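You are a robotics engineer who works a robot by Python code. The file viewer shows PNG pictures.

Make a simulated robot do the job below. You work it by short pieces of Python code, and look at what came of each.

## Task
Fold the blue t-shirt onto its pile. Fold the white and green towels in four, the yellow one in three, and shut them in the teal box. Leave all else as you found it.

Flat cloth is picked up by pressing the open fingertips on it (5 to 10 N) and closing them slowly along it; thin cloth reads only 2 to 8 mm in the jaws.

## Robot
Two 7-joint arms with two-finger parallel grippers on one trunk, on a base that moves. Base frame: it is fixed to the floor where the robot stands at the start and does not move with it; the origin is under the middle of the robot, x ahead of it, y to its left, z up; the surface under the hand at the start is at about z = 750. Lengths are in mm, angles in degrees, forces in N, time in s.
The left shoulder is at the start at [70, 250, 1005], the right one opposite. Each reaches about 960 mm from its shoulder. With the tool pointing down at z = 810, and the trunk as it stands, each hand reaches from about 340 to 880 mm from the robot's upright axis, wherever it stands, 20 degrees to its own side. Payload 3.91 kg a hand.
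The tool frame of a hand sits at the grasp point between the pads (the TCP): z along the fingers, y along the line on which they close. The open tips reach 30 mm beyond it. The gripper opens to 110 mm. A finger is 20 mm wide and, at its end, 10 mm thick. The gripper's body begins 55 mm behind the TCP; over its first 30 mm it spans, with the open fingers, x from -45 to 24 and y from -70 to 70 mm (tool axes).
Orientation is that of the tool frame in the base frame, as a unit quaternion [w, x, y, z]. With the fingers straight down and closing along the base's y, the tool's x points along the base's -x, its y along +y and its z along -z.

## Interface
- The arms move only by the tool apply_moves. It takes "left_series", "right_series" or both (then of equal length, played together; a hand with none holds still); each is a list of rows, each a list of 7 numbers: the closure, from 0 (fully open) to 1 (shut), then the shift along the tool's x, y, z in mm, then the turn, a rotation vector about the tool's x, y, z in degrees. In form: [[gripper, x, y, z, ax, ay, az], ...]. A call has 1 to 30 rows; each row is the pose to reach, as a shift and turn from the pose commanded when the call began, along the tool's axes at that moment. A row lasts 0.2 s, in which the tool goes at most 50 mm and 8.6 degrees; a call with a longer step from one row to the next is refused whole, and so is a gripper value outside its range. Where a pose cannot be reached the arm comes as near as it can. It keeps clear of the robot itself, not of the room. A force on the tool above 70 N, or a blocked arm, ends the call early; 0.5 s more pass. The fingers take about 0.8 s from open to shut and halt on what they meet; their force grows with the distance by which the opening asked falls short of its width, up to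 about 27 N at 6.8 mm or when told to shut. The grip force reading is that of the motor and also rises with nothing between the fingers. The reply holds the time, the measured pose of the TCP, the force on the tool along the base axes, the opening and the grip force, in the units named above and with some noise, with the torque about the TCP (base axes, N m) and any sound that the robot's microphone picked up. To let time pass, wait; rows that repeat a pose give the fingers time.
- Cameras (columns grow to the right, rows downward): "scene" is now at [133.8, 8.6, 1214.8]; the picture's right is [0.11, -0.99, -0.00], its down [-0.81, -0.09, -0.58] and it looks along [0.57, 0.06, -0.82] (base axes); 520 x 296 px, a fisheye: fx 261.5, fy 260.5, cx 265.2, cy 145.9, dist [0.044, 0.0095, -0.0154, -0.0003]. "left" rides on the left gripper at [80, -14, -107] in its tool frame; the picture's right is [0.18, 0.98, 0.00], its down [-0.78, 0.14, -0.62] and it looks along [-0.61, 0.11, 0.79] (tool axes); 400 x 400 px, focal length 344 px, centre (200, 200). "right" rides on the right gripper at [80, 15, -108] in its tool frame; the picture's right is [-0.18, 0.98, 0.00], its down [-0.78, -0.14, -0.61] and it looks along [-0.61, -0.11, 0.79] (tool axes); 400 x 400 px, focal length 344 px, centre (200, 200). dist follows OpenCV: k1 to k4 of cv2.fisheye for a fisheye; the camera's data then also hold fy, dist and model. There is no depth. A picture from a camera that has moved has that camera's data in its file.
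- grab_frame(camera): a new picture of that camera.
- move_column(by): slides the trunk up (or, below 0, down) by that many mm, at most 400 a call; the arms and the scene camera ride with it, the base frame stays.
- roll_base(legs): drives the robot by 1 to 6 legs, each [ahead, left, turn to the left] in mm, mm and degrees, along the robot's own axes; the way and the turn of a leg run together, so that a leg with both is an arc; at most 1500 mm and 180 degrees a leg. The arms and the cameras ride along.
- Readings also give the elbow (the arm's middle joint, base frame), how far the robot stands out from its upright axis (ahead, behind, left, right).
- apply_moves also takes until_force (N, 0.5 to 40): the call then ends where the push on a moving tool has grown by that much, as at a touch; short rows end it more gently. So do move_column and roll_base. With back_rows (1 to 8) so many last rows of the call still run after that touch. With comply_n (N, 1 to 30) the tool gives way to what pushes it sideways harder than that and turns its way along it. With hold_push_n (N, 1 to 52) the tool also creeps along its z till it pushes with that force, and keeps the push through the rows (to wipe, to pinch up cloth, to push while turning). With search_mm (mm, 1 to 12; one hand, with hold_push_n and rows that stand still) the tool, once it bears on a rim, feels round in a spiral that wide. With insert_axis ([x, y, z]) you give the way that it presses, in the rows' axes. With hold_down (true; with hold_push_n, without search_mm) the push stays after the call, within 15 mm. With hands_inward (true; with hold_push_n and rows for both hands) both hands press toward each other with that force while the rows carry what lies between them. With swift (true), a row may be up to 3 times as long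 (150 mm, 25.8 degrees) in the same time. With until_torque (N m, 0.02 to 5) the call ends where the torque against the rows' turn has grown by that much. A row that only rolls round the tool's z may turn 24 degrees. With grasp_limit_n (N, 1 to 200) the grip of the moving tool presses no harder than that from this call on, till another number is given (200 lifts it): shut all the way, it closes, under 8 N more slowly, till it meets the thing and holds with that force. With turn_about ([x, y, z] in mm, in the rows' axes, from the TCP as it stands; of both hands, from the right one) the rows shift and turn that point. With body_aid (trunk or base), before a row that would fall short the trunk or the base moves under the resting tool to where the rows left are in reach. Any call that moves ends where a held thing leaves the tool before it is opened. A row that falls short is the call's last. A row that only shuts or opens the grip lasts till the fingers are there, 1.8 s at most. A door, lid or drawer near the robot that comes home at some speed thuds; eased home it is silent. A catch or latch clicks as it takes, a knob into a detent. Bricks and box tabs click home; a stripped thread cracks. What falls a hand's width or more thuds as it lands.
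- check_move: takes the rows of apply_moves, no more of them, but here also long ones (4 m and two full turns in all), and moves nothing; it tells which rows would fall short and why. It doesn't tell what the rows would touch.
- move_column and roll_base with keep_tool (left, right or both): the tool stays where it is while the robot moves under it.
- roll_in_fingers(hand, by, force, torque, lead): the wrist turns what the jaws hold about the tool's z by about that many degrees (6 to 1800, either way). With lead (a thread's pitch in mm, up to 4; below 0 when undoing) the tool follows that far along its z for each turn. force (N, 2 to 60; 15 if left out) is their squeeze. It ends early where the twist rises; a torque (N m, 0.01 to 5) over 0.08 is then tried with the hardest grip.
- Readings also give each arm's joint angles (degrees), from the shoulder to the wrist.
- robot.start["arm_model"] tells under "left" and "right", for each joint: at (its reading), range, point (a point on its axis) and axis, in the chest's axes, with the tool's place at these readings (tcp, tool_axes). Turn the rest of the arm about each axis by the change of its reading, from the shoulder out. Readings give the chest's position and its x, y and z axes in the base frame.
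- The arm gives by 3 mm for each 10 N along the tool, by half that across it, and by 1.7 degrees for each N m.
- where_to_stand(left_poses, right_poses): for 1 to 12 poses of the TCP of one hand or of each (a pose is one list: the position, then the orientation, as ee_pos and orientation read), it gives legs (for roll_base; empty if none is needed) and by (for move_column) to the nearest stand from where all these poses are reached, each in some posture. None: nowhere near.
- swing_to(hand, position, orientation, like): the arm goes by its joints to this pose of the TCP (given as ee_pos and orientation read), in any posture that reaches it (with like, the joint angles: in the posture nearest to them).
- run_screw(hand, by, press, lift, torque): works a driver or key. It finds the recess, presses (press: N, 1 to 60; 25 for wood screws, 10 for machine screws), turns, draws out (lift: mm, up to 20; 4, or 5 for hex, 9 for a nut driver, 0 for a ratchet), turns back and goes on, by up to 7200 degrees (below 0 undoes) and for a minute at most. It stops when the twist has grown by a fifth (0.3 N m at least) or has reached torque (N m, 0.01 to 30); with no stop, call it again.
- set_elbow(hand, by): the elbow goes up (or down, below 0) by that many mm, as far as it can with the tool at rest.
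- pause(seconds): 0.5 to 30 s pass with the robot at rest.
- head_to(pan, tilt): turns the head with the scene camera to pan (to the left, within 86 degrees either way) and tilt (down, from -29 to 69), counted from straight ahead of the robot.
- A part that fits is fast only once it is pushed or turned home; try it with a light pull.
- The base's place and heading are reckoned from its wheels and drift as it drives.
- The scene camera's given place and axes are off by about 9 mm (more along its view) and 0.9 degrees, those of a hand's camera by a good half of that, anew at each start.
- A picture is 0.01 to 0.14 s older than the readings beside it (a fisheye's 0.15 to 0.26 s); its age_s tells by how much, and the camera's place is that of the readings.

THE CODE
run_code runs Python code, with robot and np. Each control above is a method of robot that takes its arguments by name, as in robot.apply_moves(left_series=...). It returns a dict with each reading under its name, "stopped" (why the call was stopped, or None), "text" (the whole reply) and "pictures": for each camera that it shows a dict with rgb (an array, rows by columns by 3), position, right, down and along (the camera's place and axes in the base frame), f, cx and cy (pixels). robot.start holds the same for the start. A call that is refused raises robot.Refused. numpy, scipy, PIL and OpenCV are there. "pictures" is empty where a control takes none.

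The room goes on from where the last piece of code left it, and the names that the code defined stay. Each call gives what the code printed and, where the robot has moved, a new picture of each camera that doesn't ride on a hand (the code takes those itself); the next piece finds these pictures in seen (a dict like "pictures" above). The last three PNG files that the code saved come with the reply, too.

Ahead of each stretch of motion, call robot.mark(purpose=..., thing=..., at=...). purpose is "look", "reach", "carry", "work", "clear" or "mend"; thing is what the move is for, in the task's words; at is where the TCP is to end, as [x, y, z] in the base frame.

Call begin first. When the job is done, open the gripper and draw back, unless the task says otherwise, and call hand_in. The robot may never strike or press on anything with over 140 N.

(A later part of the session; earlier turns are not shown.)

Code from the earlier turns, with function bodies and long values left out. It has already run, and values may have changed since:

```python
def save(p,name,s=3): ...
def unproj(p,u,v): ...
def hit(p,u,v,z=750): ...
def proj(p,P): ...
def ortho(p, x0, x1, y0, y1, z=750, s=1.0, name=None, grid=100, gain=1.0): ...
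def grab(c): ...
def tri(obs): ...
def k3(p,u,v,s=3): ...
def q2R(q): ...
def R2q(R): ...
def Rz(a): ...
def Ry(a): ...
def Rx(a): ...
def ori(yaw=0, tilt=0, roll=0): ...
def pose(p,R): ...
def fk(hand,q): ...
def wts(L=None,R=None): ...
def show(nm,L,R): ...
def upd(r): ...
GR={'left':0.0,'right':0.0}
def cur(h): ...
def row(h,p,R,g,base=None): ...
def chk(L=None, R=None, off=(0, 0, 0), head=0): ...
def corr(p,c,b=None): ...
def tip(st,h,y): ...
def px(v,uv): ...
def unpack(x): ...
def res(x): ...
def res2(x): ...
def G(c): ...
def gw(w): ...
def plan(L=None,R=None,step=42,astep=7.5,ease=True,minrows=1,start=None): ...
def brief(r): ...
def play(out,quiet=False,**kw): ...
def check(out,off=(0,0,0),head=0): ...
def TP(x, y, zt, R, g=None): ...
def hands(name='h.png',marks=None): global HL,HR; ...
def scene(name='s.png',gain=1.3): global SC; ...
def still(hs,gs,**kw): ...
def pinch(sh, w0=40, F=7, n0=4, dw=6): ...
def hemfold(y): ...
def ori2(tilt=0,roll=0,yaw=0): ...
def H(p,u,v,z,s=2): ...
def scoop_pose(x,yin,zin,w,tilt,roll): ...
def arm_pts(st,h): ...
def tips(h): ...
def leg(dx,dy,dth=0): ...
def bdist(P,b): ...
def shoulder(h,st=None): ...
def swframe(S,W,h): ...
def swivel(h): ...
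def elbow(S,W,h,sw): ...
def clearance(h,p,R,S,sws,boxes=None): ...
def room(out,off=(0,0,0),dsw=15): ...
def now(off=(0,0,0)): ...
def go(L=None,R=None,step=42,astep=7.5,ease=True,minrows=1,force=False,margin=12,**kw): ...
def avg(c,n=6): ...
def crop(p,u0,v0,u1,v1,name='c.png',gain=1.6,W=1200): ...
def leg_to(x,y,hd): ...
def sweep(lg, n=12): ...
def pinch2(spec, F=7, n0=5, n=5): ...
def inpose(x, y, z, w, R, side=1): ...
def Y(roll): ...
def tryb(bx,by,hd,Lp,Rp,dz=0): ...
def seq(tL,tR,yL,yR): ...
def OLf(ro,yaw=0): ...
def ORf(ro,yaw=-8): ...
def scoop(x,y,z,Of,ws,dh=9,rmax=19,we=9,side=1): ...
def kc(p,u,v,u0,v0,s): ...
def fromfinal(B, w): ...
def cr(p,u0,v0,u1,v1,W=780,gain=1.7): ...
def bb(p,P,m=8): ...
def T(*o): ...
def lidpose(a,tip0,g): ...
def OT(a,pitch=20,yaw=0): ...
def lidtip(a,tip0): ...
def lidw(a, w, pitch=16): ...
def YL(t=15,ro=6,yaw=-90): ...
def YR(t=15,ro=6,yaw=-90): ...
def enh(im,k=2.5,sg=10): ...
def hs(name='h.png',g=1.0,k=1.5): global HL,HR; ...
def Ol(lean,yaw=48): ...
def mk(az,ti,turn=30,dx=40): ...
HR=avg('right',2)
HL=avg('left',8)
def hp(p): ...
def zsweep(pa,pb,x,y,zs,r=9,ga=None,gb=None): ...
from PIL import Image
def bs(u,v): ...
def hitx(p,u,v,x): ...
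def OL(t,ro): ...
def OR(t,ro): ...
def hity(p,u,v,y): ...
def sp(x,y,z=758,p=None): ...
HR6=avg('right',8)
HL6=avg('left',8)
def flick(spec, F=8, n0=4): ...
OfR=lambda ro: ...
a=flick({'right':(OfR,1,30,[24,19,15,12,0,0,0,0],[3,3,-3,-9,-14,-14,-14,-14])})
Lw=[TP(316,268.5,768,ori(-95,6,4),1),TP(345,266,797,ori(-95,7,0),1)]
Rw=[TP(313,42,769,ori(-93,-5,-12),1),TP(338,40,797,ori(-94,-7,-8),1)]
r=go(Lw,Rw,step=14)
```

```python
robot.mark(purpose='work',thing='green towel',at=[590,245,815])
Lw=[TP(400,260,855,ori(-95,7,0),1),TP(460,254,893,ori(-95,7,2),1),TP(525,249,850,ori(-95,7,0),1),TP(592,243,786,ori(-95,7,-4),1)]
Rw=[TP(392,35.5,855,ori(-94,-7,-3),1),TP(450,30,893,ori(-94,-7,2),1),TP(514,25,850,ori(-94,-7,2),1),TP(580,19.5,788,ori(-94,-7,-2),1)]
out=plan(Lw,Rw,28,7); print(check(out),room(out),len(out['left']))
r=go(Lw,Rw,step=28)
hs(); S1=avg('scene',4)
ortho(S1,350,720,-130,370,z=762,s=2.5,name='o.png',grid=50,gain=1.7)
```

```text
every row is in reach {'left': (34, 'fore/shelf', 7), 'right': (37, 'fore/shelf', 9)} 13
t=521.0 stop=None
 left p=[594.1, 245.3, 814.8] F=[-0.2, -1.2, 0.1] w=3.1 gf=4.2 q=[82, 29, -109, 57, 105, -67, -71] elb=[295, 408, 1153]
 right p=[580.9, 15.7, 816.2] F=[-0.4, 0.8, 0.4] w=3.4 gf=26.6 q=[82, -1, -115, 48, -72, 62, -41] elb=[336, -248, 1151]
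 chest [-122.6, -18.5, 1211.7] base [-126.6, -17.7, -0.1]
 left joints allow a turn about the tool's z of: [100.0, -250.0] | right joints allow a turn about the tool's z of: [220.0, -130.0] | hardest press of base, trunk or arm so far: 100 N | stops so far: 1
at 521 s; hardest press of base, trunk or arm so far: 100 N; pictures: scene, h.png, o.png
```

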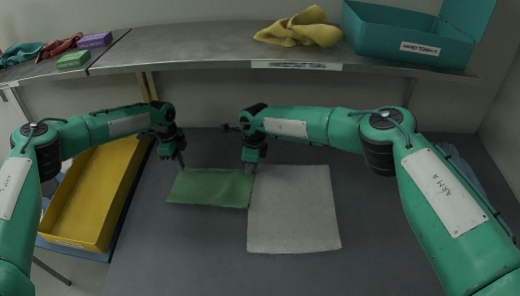

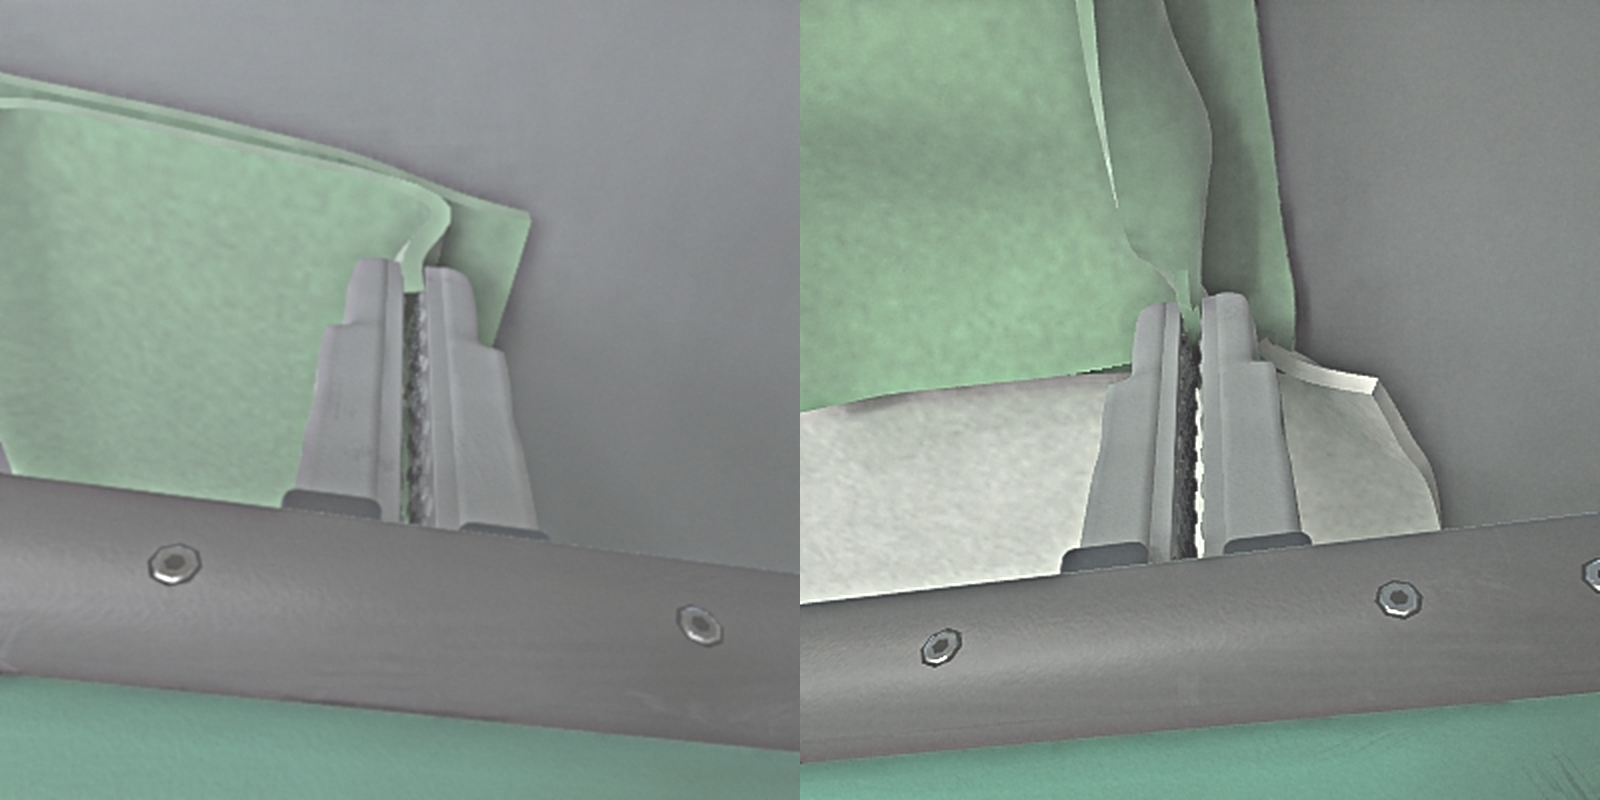

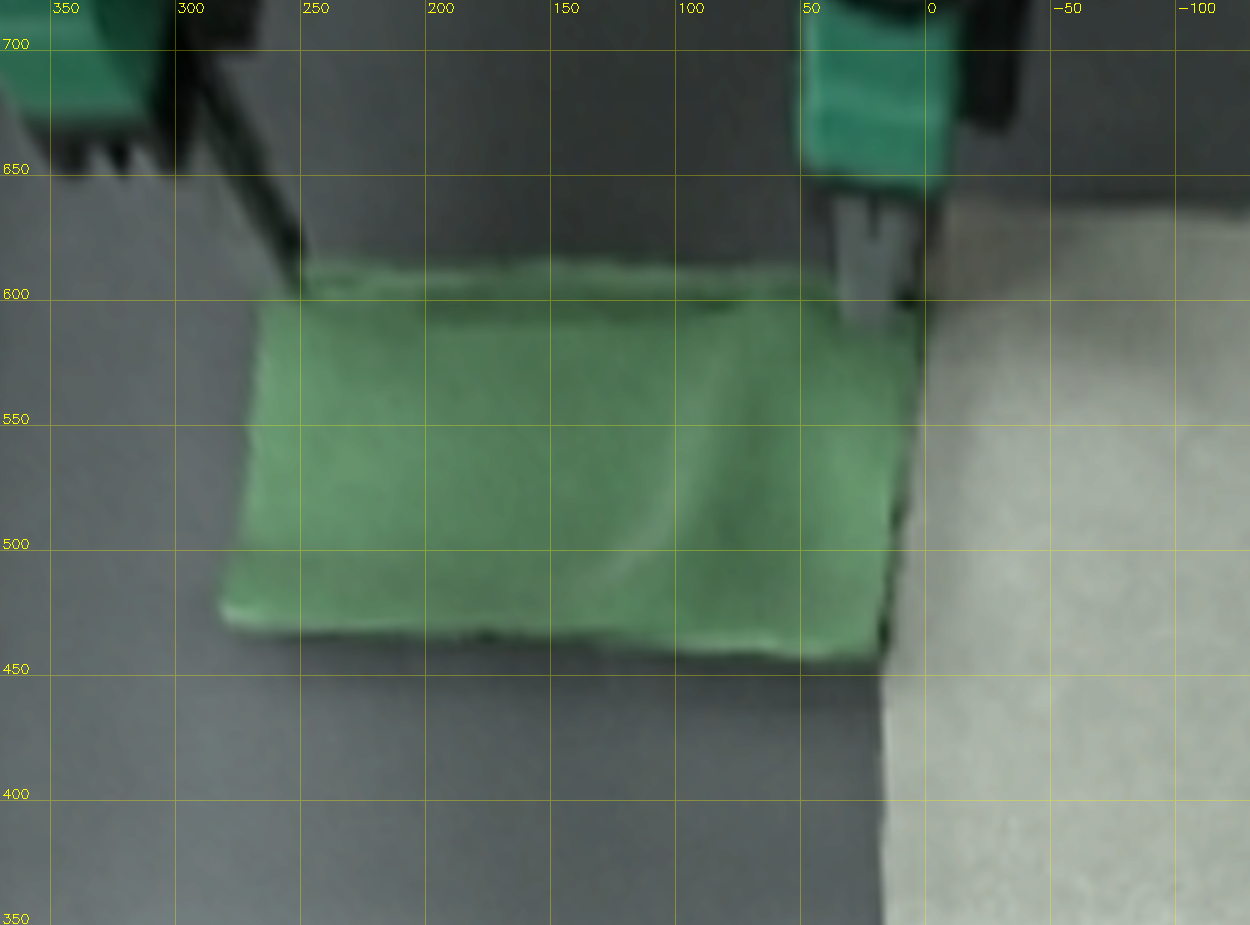

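```python
print(hit(HL,265,106,757),hit(HR,240,100,757),hit(HR,247,170,762))
Lw=[TP(606,242,771,ori(-95,6,-8),1),TP(610,242,768,ori(-95,5,-8),1)]
Rw=[TP(592,20,773,ori(-94,-6,-6),1),TP(595,20,770,ori(-94,-5,-6),1)]
L2=[TP(614,242,768,ori(-95,5,-7),gw(22)),TP(628,241,766,ori(-95,4,-3),gw(24)),TP(648,240,766,ori(-95,4,2),gw(24)),TP(648,240,800,ori(-95,6,6),gw(28))]
R2=[TP(597,21,770,ori(-94,-4,-5),gw(22)),TP(612,24,768,ori(-94,-4,0),gw(24)),TP(632,26,768,ori(-94,-4,6),gw(24)),TP(632,26,802,ori(-94,-6,10),gw(28))]
out=plan(Lw+L2,Rw+R2,12,6); print(check(out),room(out),len(out['left']))
robot.mark(purpose='work',thing='green towel',at=[614,245,797])
r=go(Lw,Rw,step=12,quiet=True)
robot.mark(purpose='clear',thing='green towel',at=[645,243,829])
r=go(L2,R2,step=12)
hs(); S1=avg('scene',4)
ortho(S1,350,720,-130,370,z=762,s=2.5,name='o.png',grid=50,gain=1.7)
```

```text
[618.44 250.58 757.  ] [604.56  36.72 757.  ] [601.62  -0.21 762.  ]
every row is in reach {'left': (38, 'fore/shelf', 9), 'right': (48, 'fore/shelf', 9)} 10
t=525.6 stop=None
 left p=[645.1, 243.3, 828.9] F=[-0.9, -0.6, -0.2] w=26.4 gf=0.0 q=[83, 27, -110, 53, 103, -60, -72] elb=[303, 394, 1158]
 right p=[625.3, 22.8, 830.6] F=[0.0, 0.2, 0.3] w=29.3 gf=0.1 q=[84, -3, -118, 45, -78, 56, -37] elb=[336, -229, 1162]
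 chest [-122.6, -18.3, 1210.6] base [-126.6, -17.7, -0.1]
 left joints allow a turn about the tool's z of: [100.0, -250.0] | right joints allow a turn about the tool's z of: [210.0, -130.0] | hardest press of base, trunk or arm so far: 100 N | stops so far: 1
at 526 s; hardest press of base, trunk or arm so far: 100 N; pictures: scene, h.png, o.png
```

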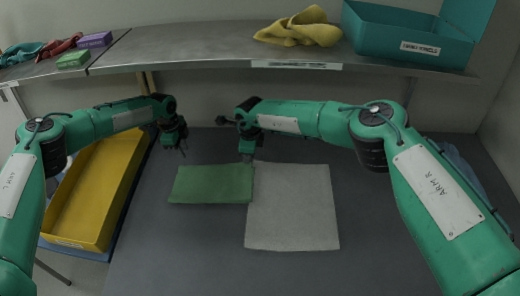

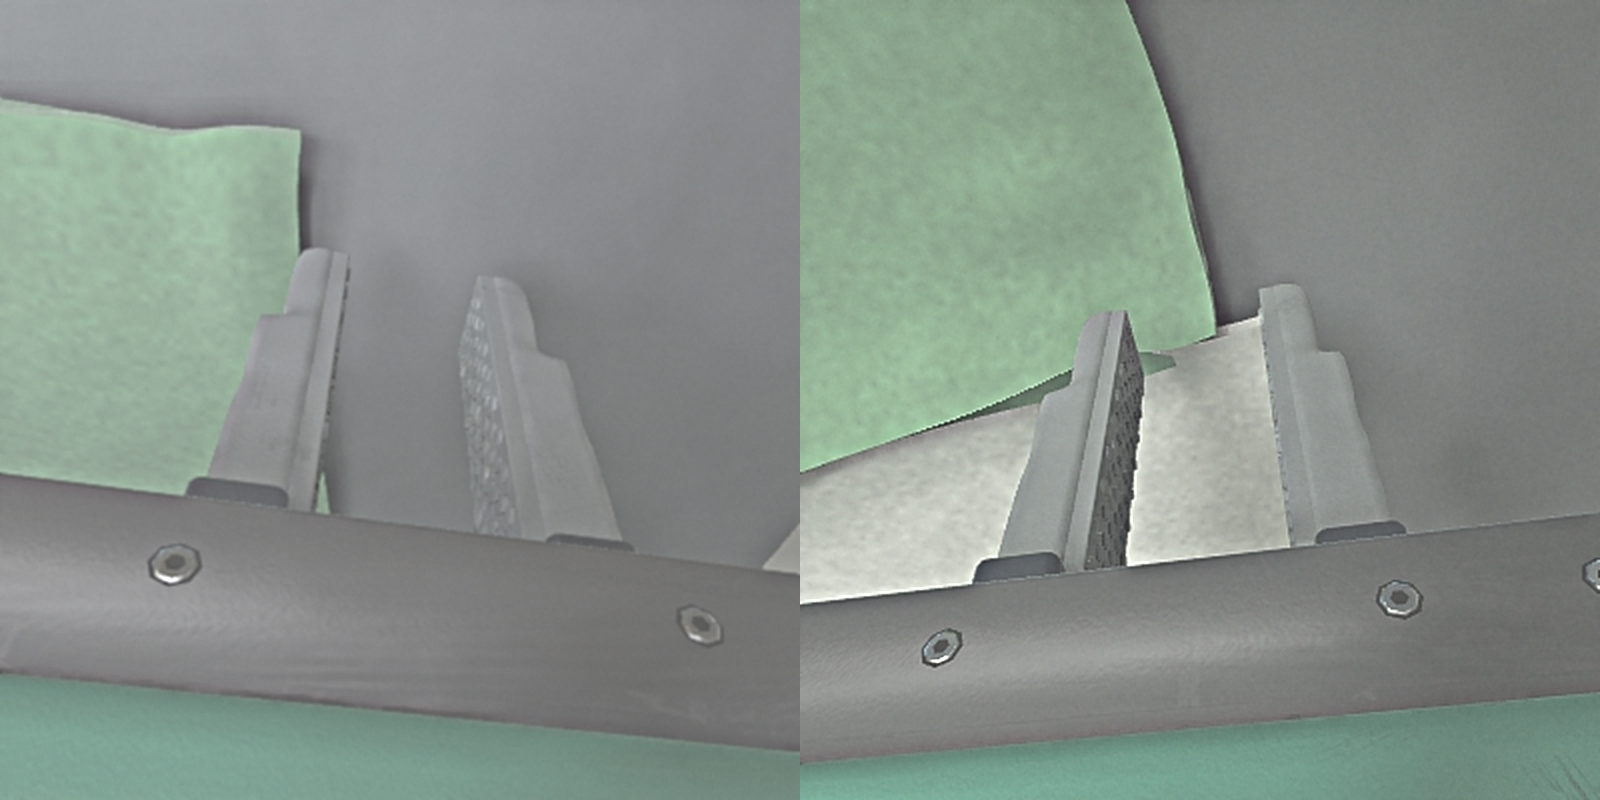

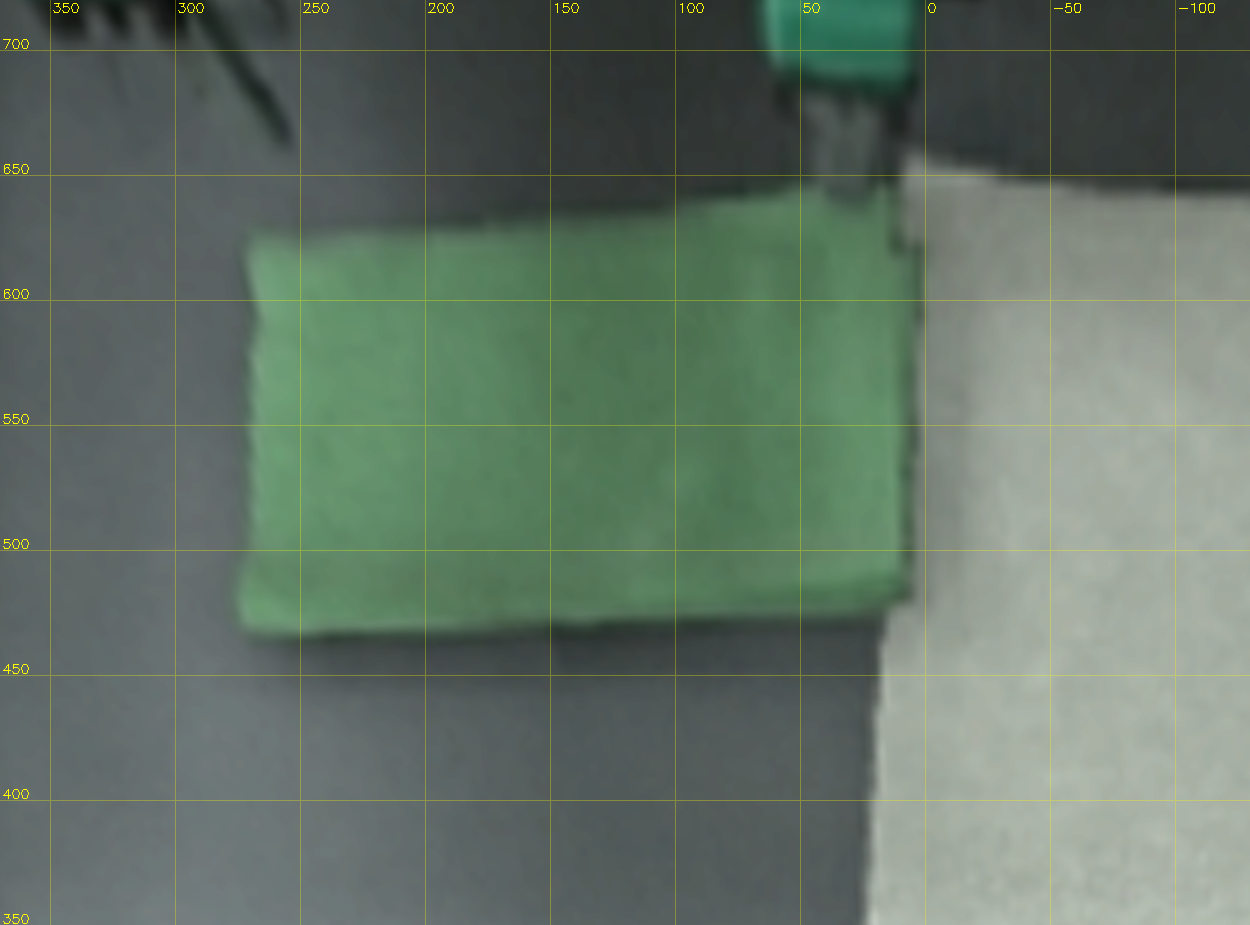

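```python
ortho(S1,280,700,-300,100,z=758,s=2.6,name='o.png',grid=50,gain=1.7)
S_flat=S1
```

```text
at 526 s; hardest press of base, trunk or arm so far: 100 N; pictures: o.png
```

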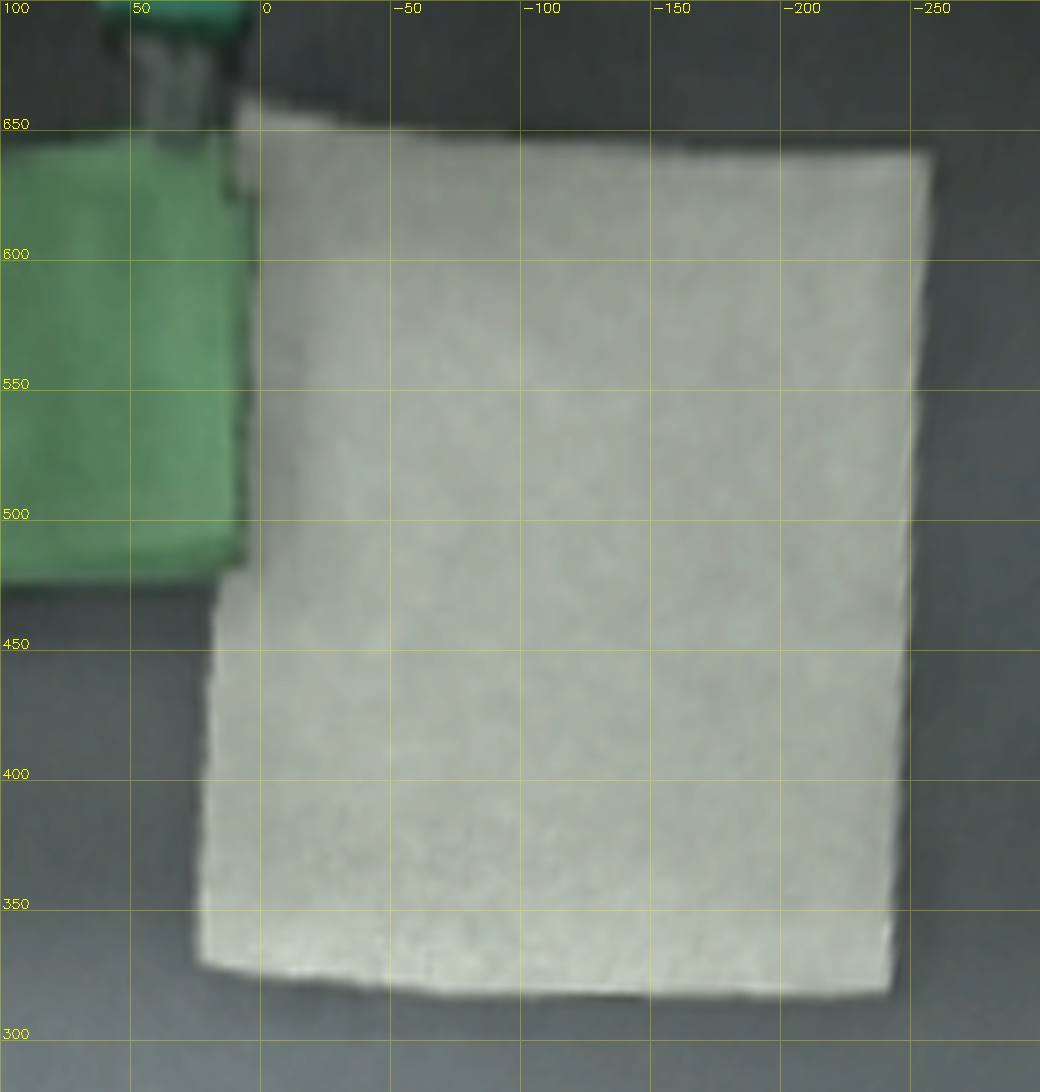

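```python
robot.mark(purpose='reach',thing='white towel',at=[329,8,825])
Lw=[TP(480,130,808,ori(-94,6,8),gw(30)),TP(332,6,797,ori(-93,5,4),gw(30))]
Rw=[TP(480,-100,808,ori(-93,-6,8),gw(30)),TP(322,-224,797,ori(-91,-5,4),gw(30))]
out=plan(Lw,Rw,42,8); print(check(out),room(out),len(out['left']))
r=go(Lw,Rw,step=42,astep=8)
hs()
a=ortho(HL,280,400,-50,70,z=758,s=6,grid=20); b=ortho(HR,270,390,-280,-160,z=758,s=6,grid=20)
Image.fromarray(np.hstack([a,b])).save('a.png')
```

```text
every row is in reach {'left': (39, 'fore/shelf', 0), 'right': (44, 'fore/shelf', 0)} 11
t=528.9 stop=None
 left p=[329.8, 8.9, 825.1] F=[-1.1, -0.6, 0.0] w=29.5 gf=0.0 q=[88, 21, -119, 112, 71, -59, 4] elb=[321, 356, 1186]
 right p=[320.5, -225.9, 824.0] F=[-0.1, 0.3, 0.5] w=29.3 gf=0.1 q=[90, 47, -125, 121, -113, 55, -8] elb=[224, -553, 1202]
 chest [-124.0, -20.6, 1210.1] base [-126.6, -17.7, -0.1]
 left joints allow a turn about the tool's z of: [180.0, -220.0] | right joints allow a turn about the tool's z of: [190.0, -170.0] | hardest press of base, trunk or arm so far: 100 N | stops so far: 1
at 529 s; hardest press of base, trunk or arm so far: 100 N; pictures: scene, h.png, a.png
```

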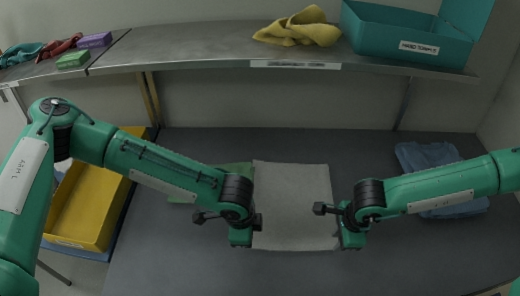

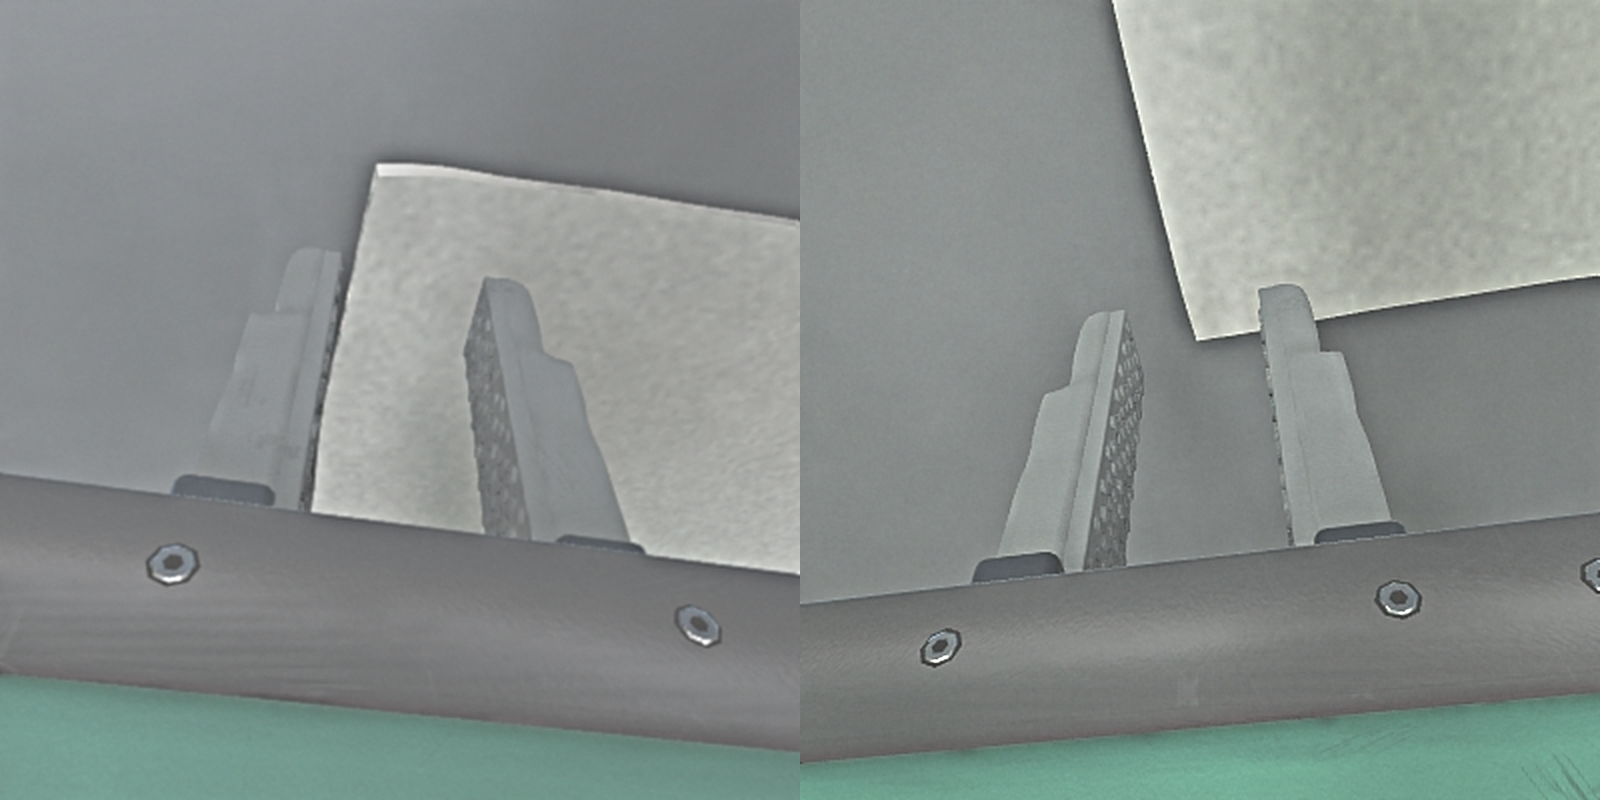

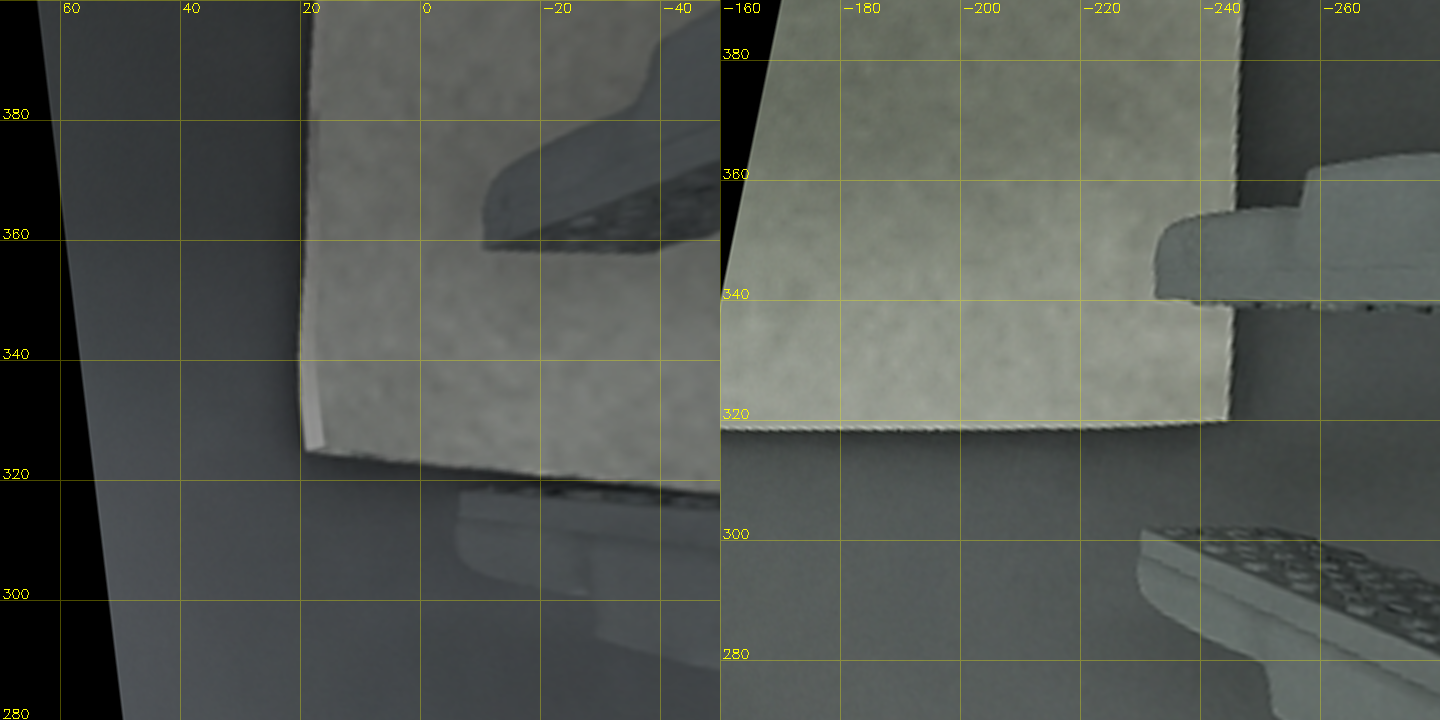

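```python
robot.mark(purpose='reach',thing='white towel',at=[347,5,787])
OfL=lambda ro: ori(-94,3,ro); OfR=lambda ro: ori(-90,-3,ro)
r=go([inpose(342,3,760,30,OfL(3))],[inpose(338,-228,760,30,OfR(3))],step=20,quiet=True)
ws=[24,19,15,12,0,0,0,0]; ros=[3,3,-3,-9,-13,-13,-13,-13]
a=flick({'left':(OfL,1,30,ws,ros),'right':(OfR,1,30,ws,ros)})
r=upd(robot.apply_moves(**a,hold_push_n=7)); GR['left']=GR['right']=1.0; brief(r)
print(tips('left'),tips('right'))
hs()
```

```text
t=532.8 stop=None
 left p=[348.4, 2.8, 788.0] F=[0.3, -2.9, 6.7] w=3.8 gf=3.6 q=[82, 17, -116, 95, 93, -64, -19] elb=[324, 332, 1146]
 right p=[342.7, -228.5, 788.8] F=[-2.3, 0.7, 9.1] w=7.2 gf=9.2 q=[86, 41, -122, 105, -89, 60, -30] elb=[252, -520, 1177]
 chest [-125.1, -20.7, 1211.2] base [-126.5, -17.7, -0.1]
 left_mean force: [-2.48, -1.8, 11.63] | right_mean force: [-2.99, 0.58, 12.24] | left joints allow a turn about the tool's z of: [150.0, -190.0] | right joints allow a turn about the tool's z of: [200.0, -140.0] | hardest press of base, trunk or arm so far: 100 N | stops so far: 1
[341.84   1.81 759.77] [ 336.18 -226.99  760.58]
at 533 s; hardest press of base, trunk or arm so far: 100 N; pictures: scene, h.png
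```

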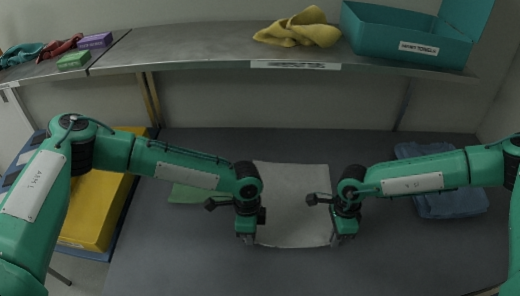

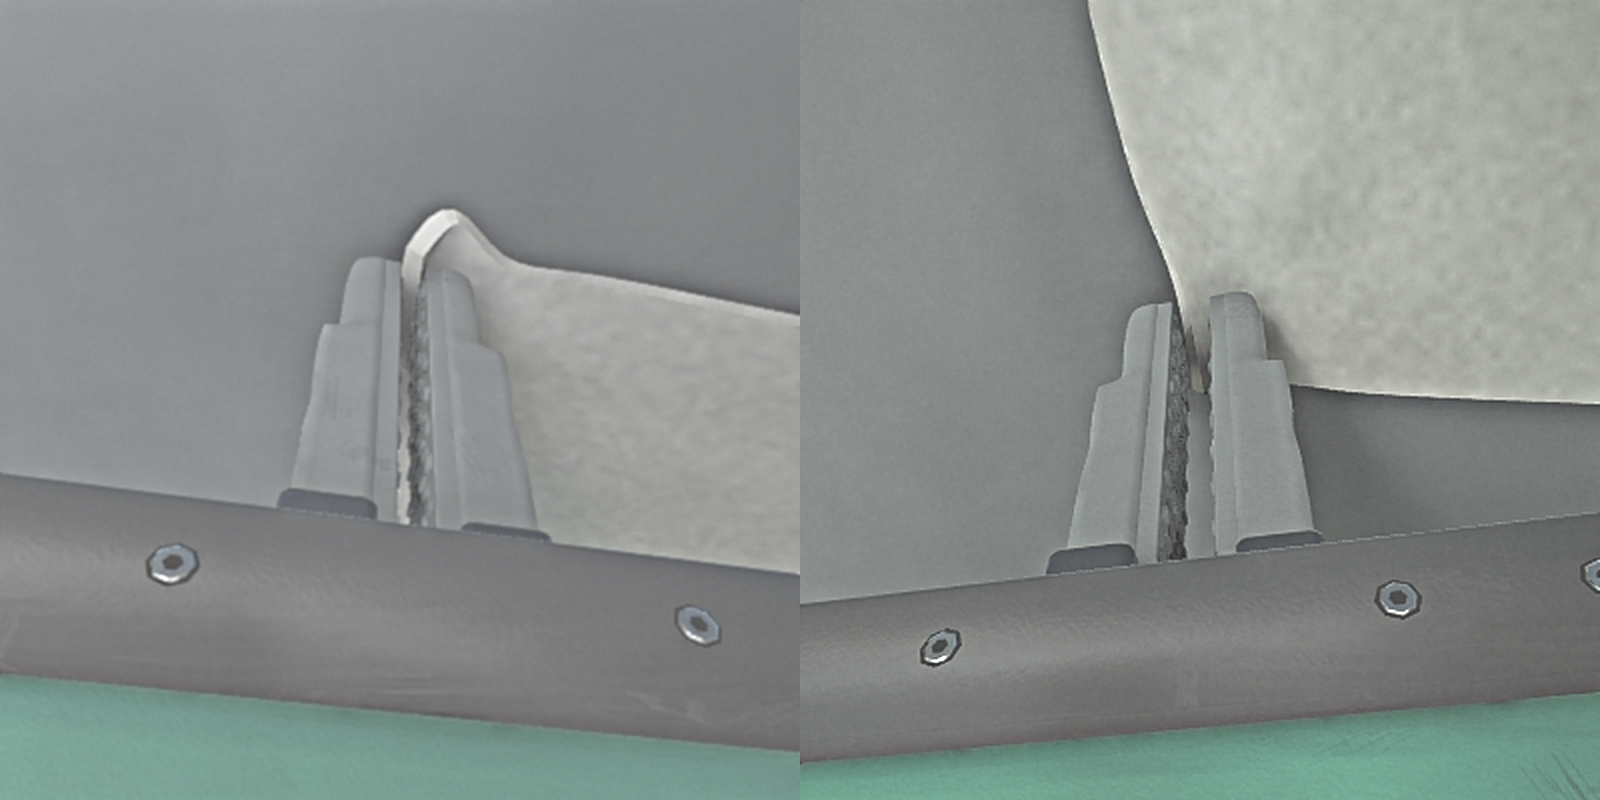

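```python
robot.mark(purpose='mend',thing='white towel',at=[357,-229,786])
r=go(None,[TP(338,-227,766,OfR(-8),gw(13)),inpose(359,-228,763,24,OfR(0))],step=10,minrows=4,quiet=True)
Ra=avg('right',3)
r=pinch2({'right':(24,1,6)},F=7,n0=4,n=2)
print(tips('left'),tips('right'))
hs()
Image.fromarray(ortho(Ra,290,410,-280,-160,z=758,s=6,grid=20)).save('a.png')
```

```text
t=536.5 stop=None
 left p=[348.3, 3.1, 787.8] F=[-0.2, -1.9, 7.1] w=3.6 gf=3.4 q=[82, 17, -116, 95, 93, -63, -18] elb=[323, 332, 1147]
 right p=[356.3, -229.4, 786.4] F=[-0.7, 0.6, 5.0] w=0.0 gf=21.1 q=[86, 43, -123, 110, -106, 55, -18] elb=[244, -530, 1180]
 chest [-124.7, -20.7, 1211.3] base [-126.6, -17.7, -0.1]
 left_mean force: [0.12, -2.0, 6.58] | right_mean force: [-1.29, -0.34, 7.09] | right joints allow a turn about the tool's z of: [200.0, -160.0] | hardest press of base, trunk or arm so far: 100 N | stops so far: 1
[341.78   2.15 759.56] [ 356.26 -227.8   757.44]
at 536 s; hardest press of base, trunk or arm so far: 100 N; pictures: scene, h.png, a.png
```

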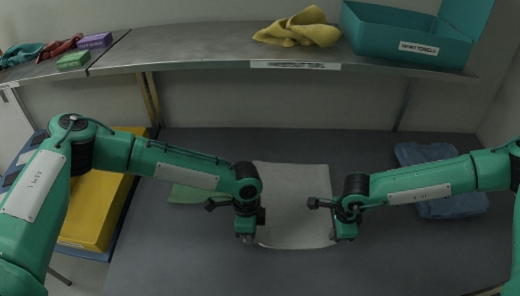

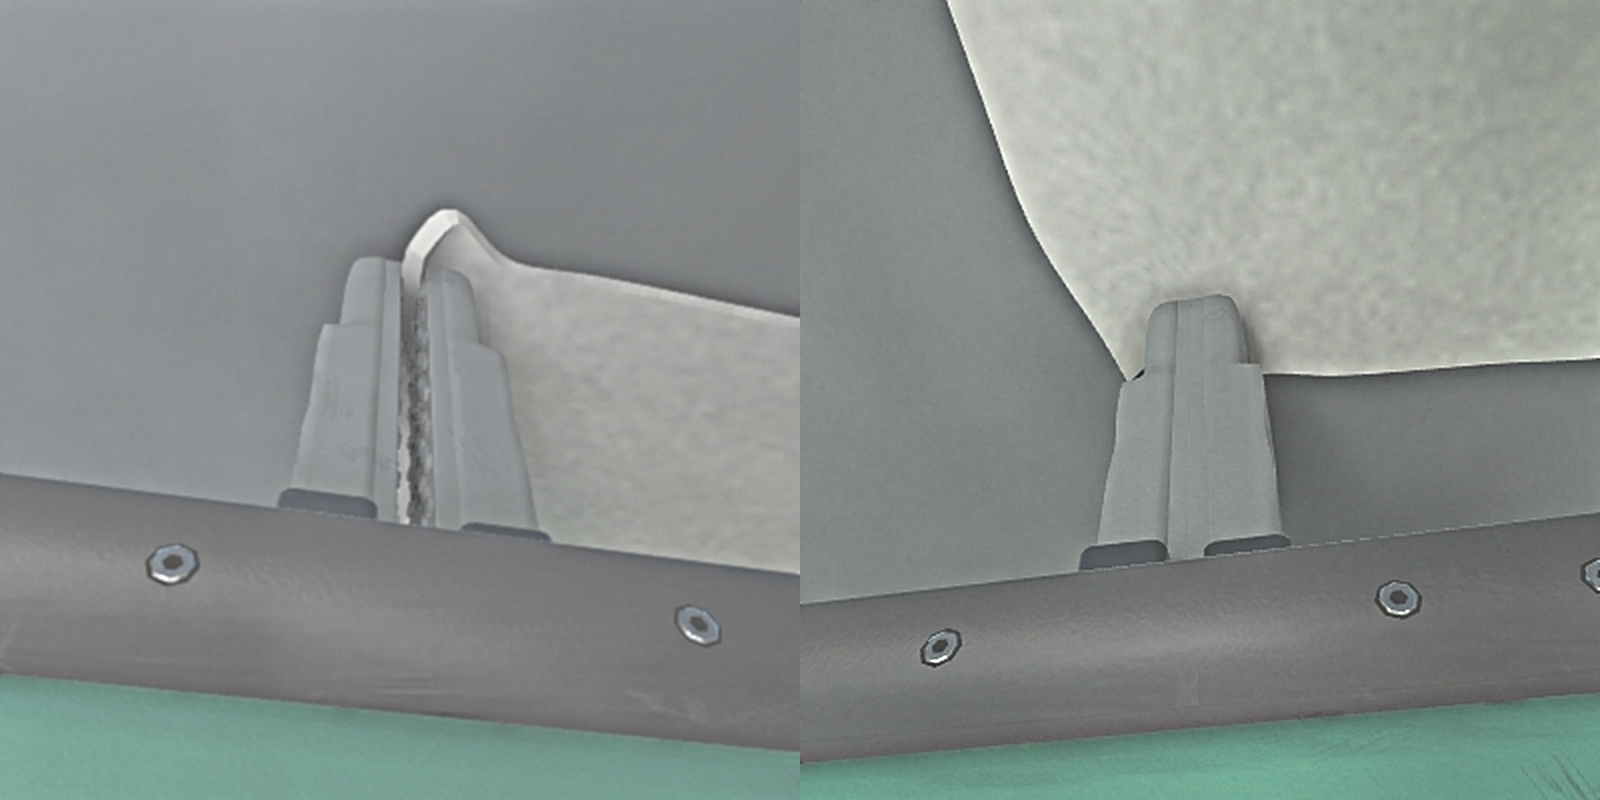

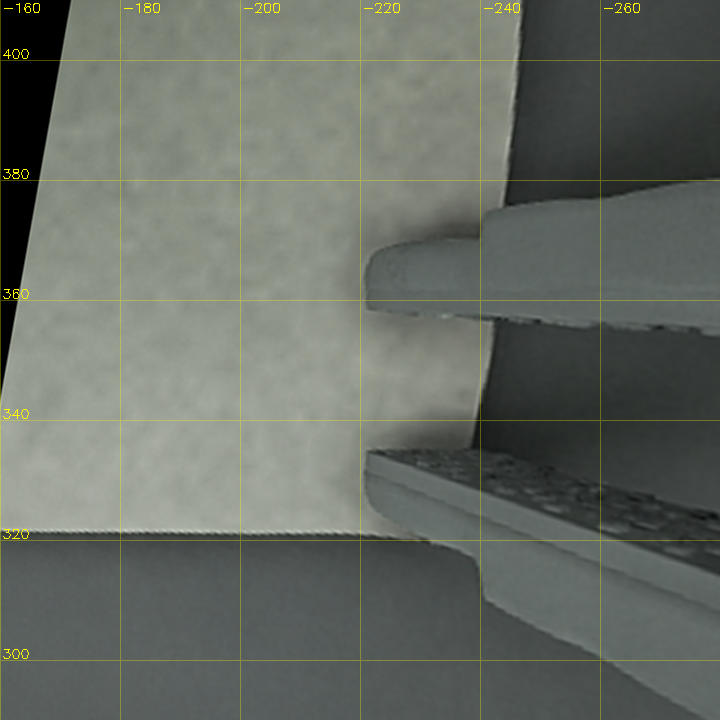

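```python
robot.mark(purpose='mend',thing='white towel',at=[333,-227,793])
r=go(None,[TP(354,-228,768,OfR(0),gw(6)),inpose(352,-225,767,40,OfR(3))],step=12,minrows=4,quiet=True)
Ra=avg('right',3)
Image.fromarray(np.hstack([ortho(Ra,290,410,-280,-160,z=758,s=6,grid=20),enh(cr(Ra,0,0,400,400,720,0.95),2)])).save('a.png')
```

```text
at 538 s; hardest press of base, trunk or arm so far: 100 N; pictures: scene, a.png
```

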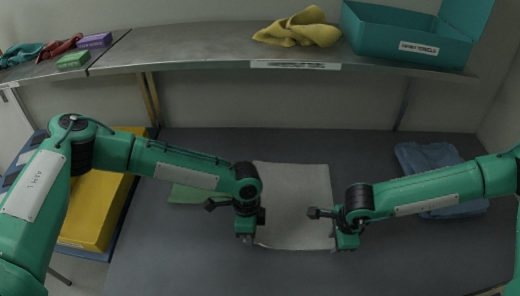

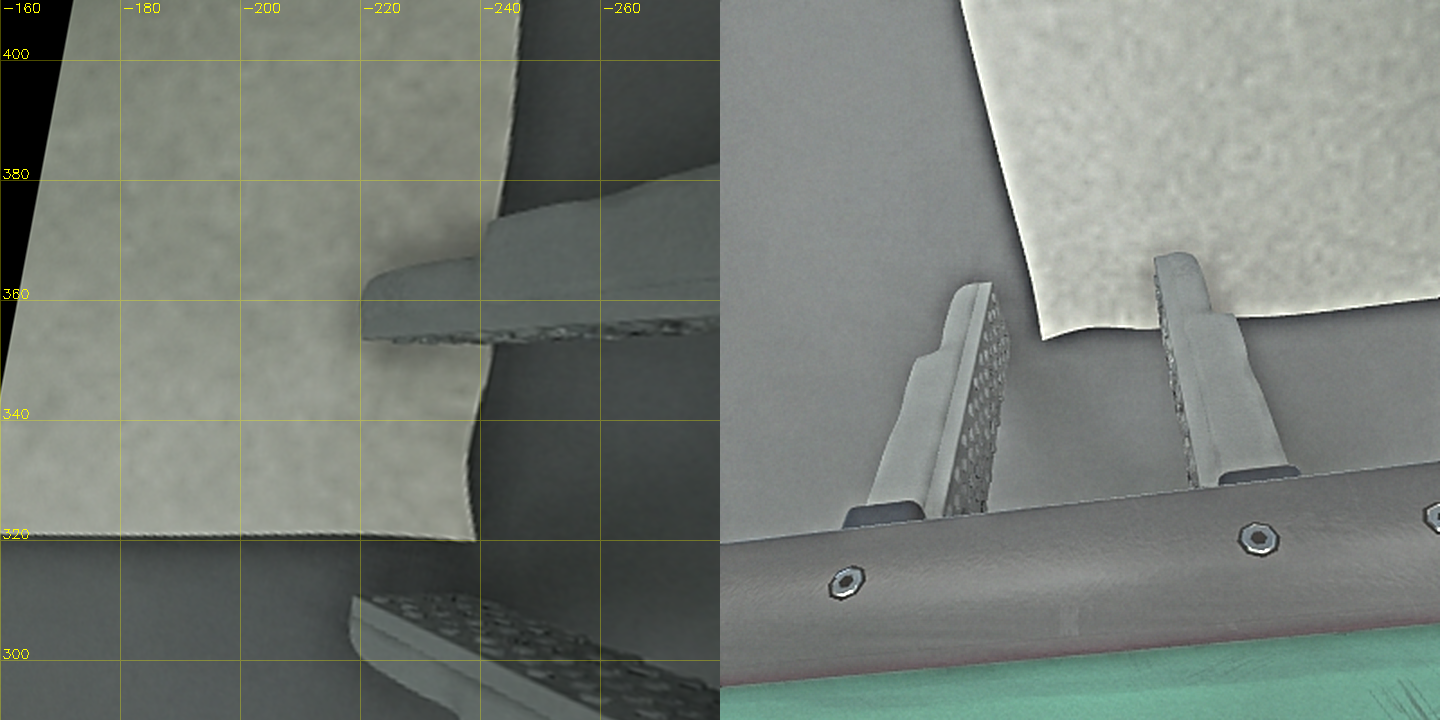

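```python
robot.mark(purpose='mend',thing='white towel',at=[355,-226,787])
r=go(None,[inpose(352,-225,759.5,40,OfR(2))],step=10,quiet=True)
a=flick({'right':(OfR,1,40,[33,27,21,15,0,0,0,0],[2,2,0,-5,-10,-10,-10,-10])},n0=3)
r=upd(robot.apply_moves(**a,hold_push_n=7)); GR['right']=1.0; brief(r)
print(tips('left'),tips('right'))
hs()
```

```text
t=541.4 stop=None
 left p=[348.5, 3.1, 787.8] F=[-0.8, -1.6, 6.7] w=3.6 gf=2.9 q=[82, 17, -116, 95, 93, -64, -19] elb=[323, 332, 1147]
 right p=[355.5, -225.0, 787.1] F=[-2.1, -0.1, 8.8] w=5.3 gf=7.3 q=[85, 41, -121, 104, -92, 60, -28] elb=[254, -518, 1174]
 chest [-125.0, -20.7, 1211.2] base [-126.6, -17.7, -0.1]
 left_mean force: [-0.5, -1.69, 6.28] | right_mean force: [-2.4, -0.21, 10.86] | right joints allow a turn about the tool's z of: [200.0, -140.0] | hardest press of base, trunk or arm so far: 100 N | stops so far: 1
[341.98   2.15 759.56] [ 350.47 -223.58  758.57]
at 541 s; hardest press of base, trunk or arm so far: 100 N; pictures: scene, h.png
```

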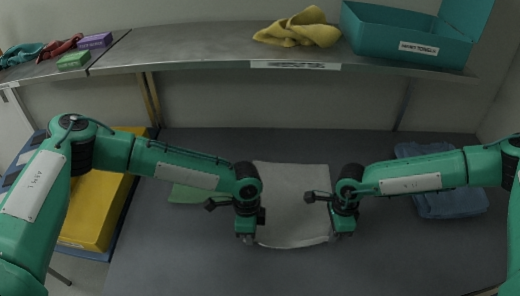

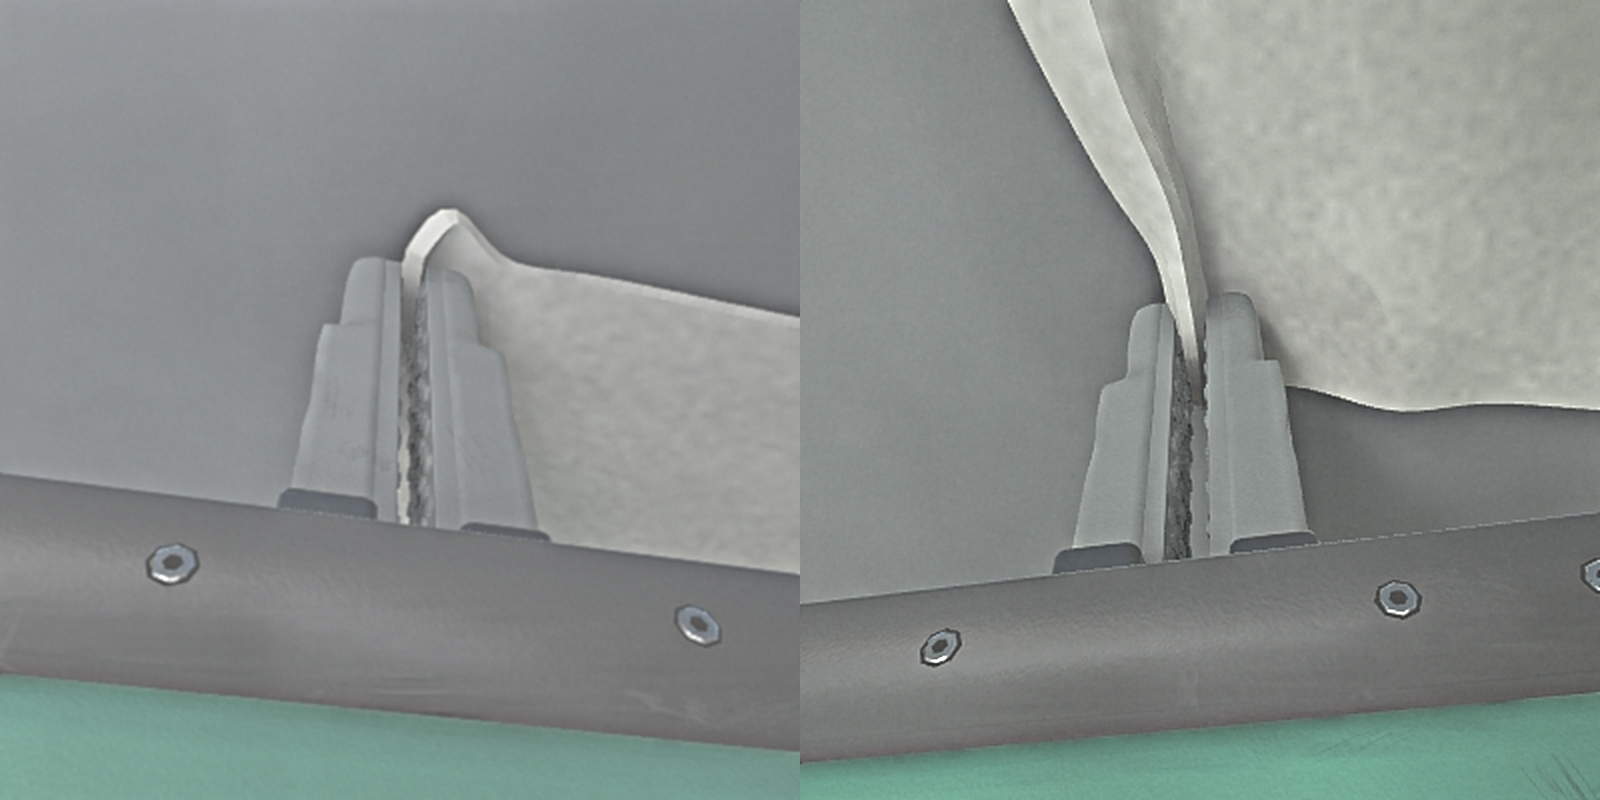

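```python
robot.mark(purpose='work',thing='white towel',at=[378,-17,830])
Lw=[TP(341,-4,767,ori(-93,3,-12),1),TP(342,-18,773,ori(-91,4,-10),1),TP(372,-19,805,ori(-90,6,-5),1)]
Rw=[TP(352,-229,767,ori(-90,-3,-9),1),TP(362,-242,773,ori(-88,-4,-8),1),TP(390,-242,805,ori(-88,-6,-4),1)]
r=go(Lw,Rw,step=12)
hs(); S1=avg('scene',4)
ortho(S1,280,700,-300,100,z=758,s=2.6,name='o.png',grid=50,gain=1.7)
```

```text
t=543.3 stop=None
 left p=[374.2, -15.8, 831.5] F=[-1.1, -0.7, -0.3] w=3.6 gf=3.0 q=[85, 18, -113, 98, 88, -62, -11] elb=[325, 338, 1172]
 right p=[393.0, -245.8, 830.8] F=[-0.2, 0.1, 0.6] w=4.3 gf=26.9 q=[89, 46, -118, 105, -92, 59, -34] elb=[233, -543, 1196]
 chest [-123.7, -21.0, 1211.2] base [-126.6, -17.7, -0.1]
 left joints allow a turn about the tool's z of: [160.0, -180.0] | right joints allow a turn about the tool's z of: [200.0, -130.0] | hardest press of base, trunk or arm so far: 100 N | stops so far: 1
at 544 s; hardest press of base, trunk or arm so far: 100 N; pictures: scene, h.png, o.png
```

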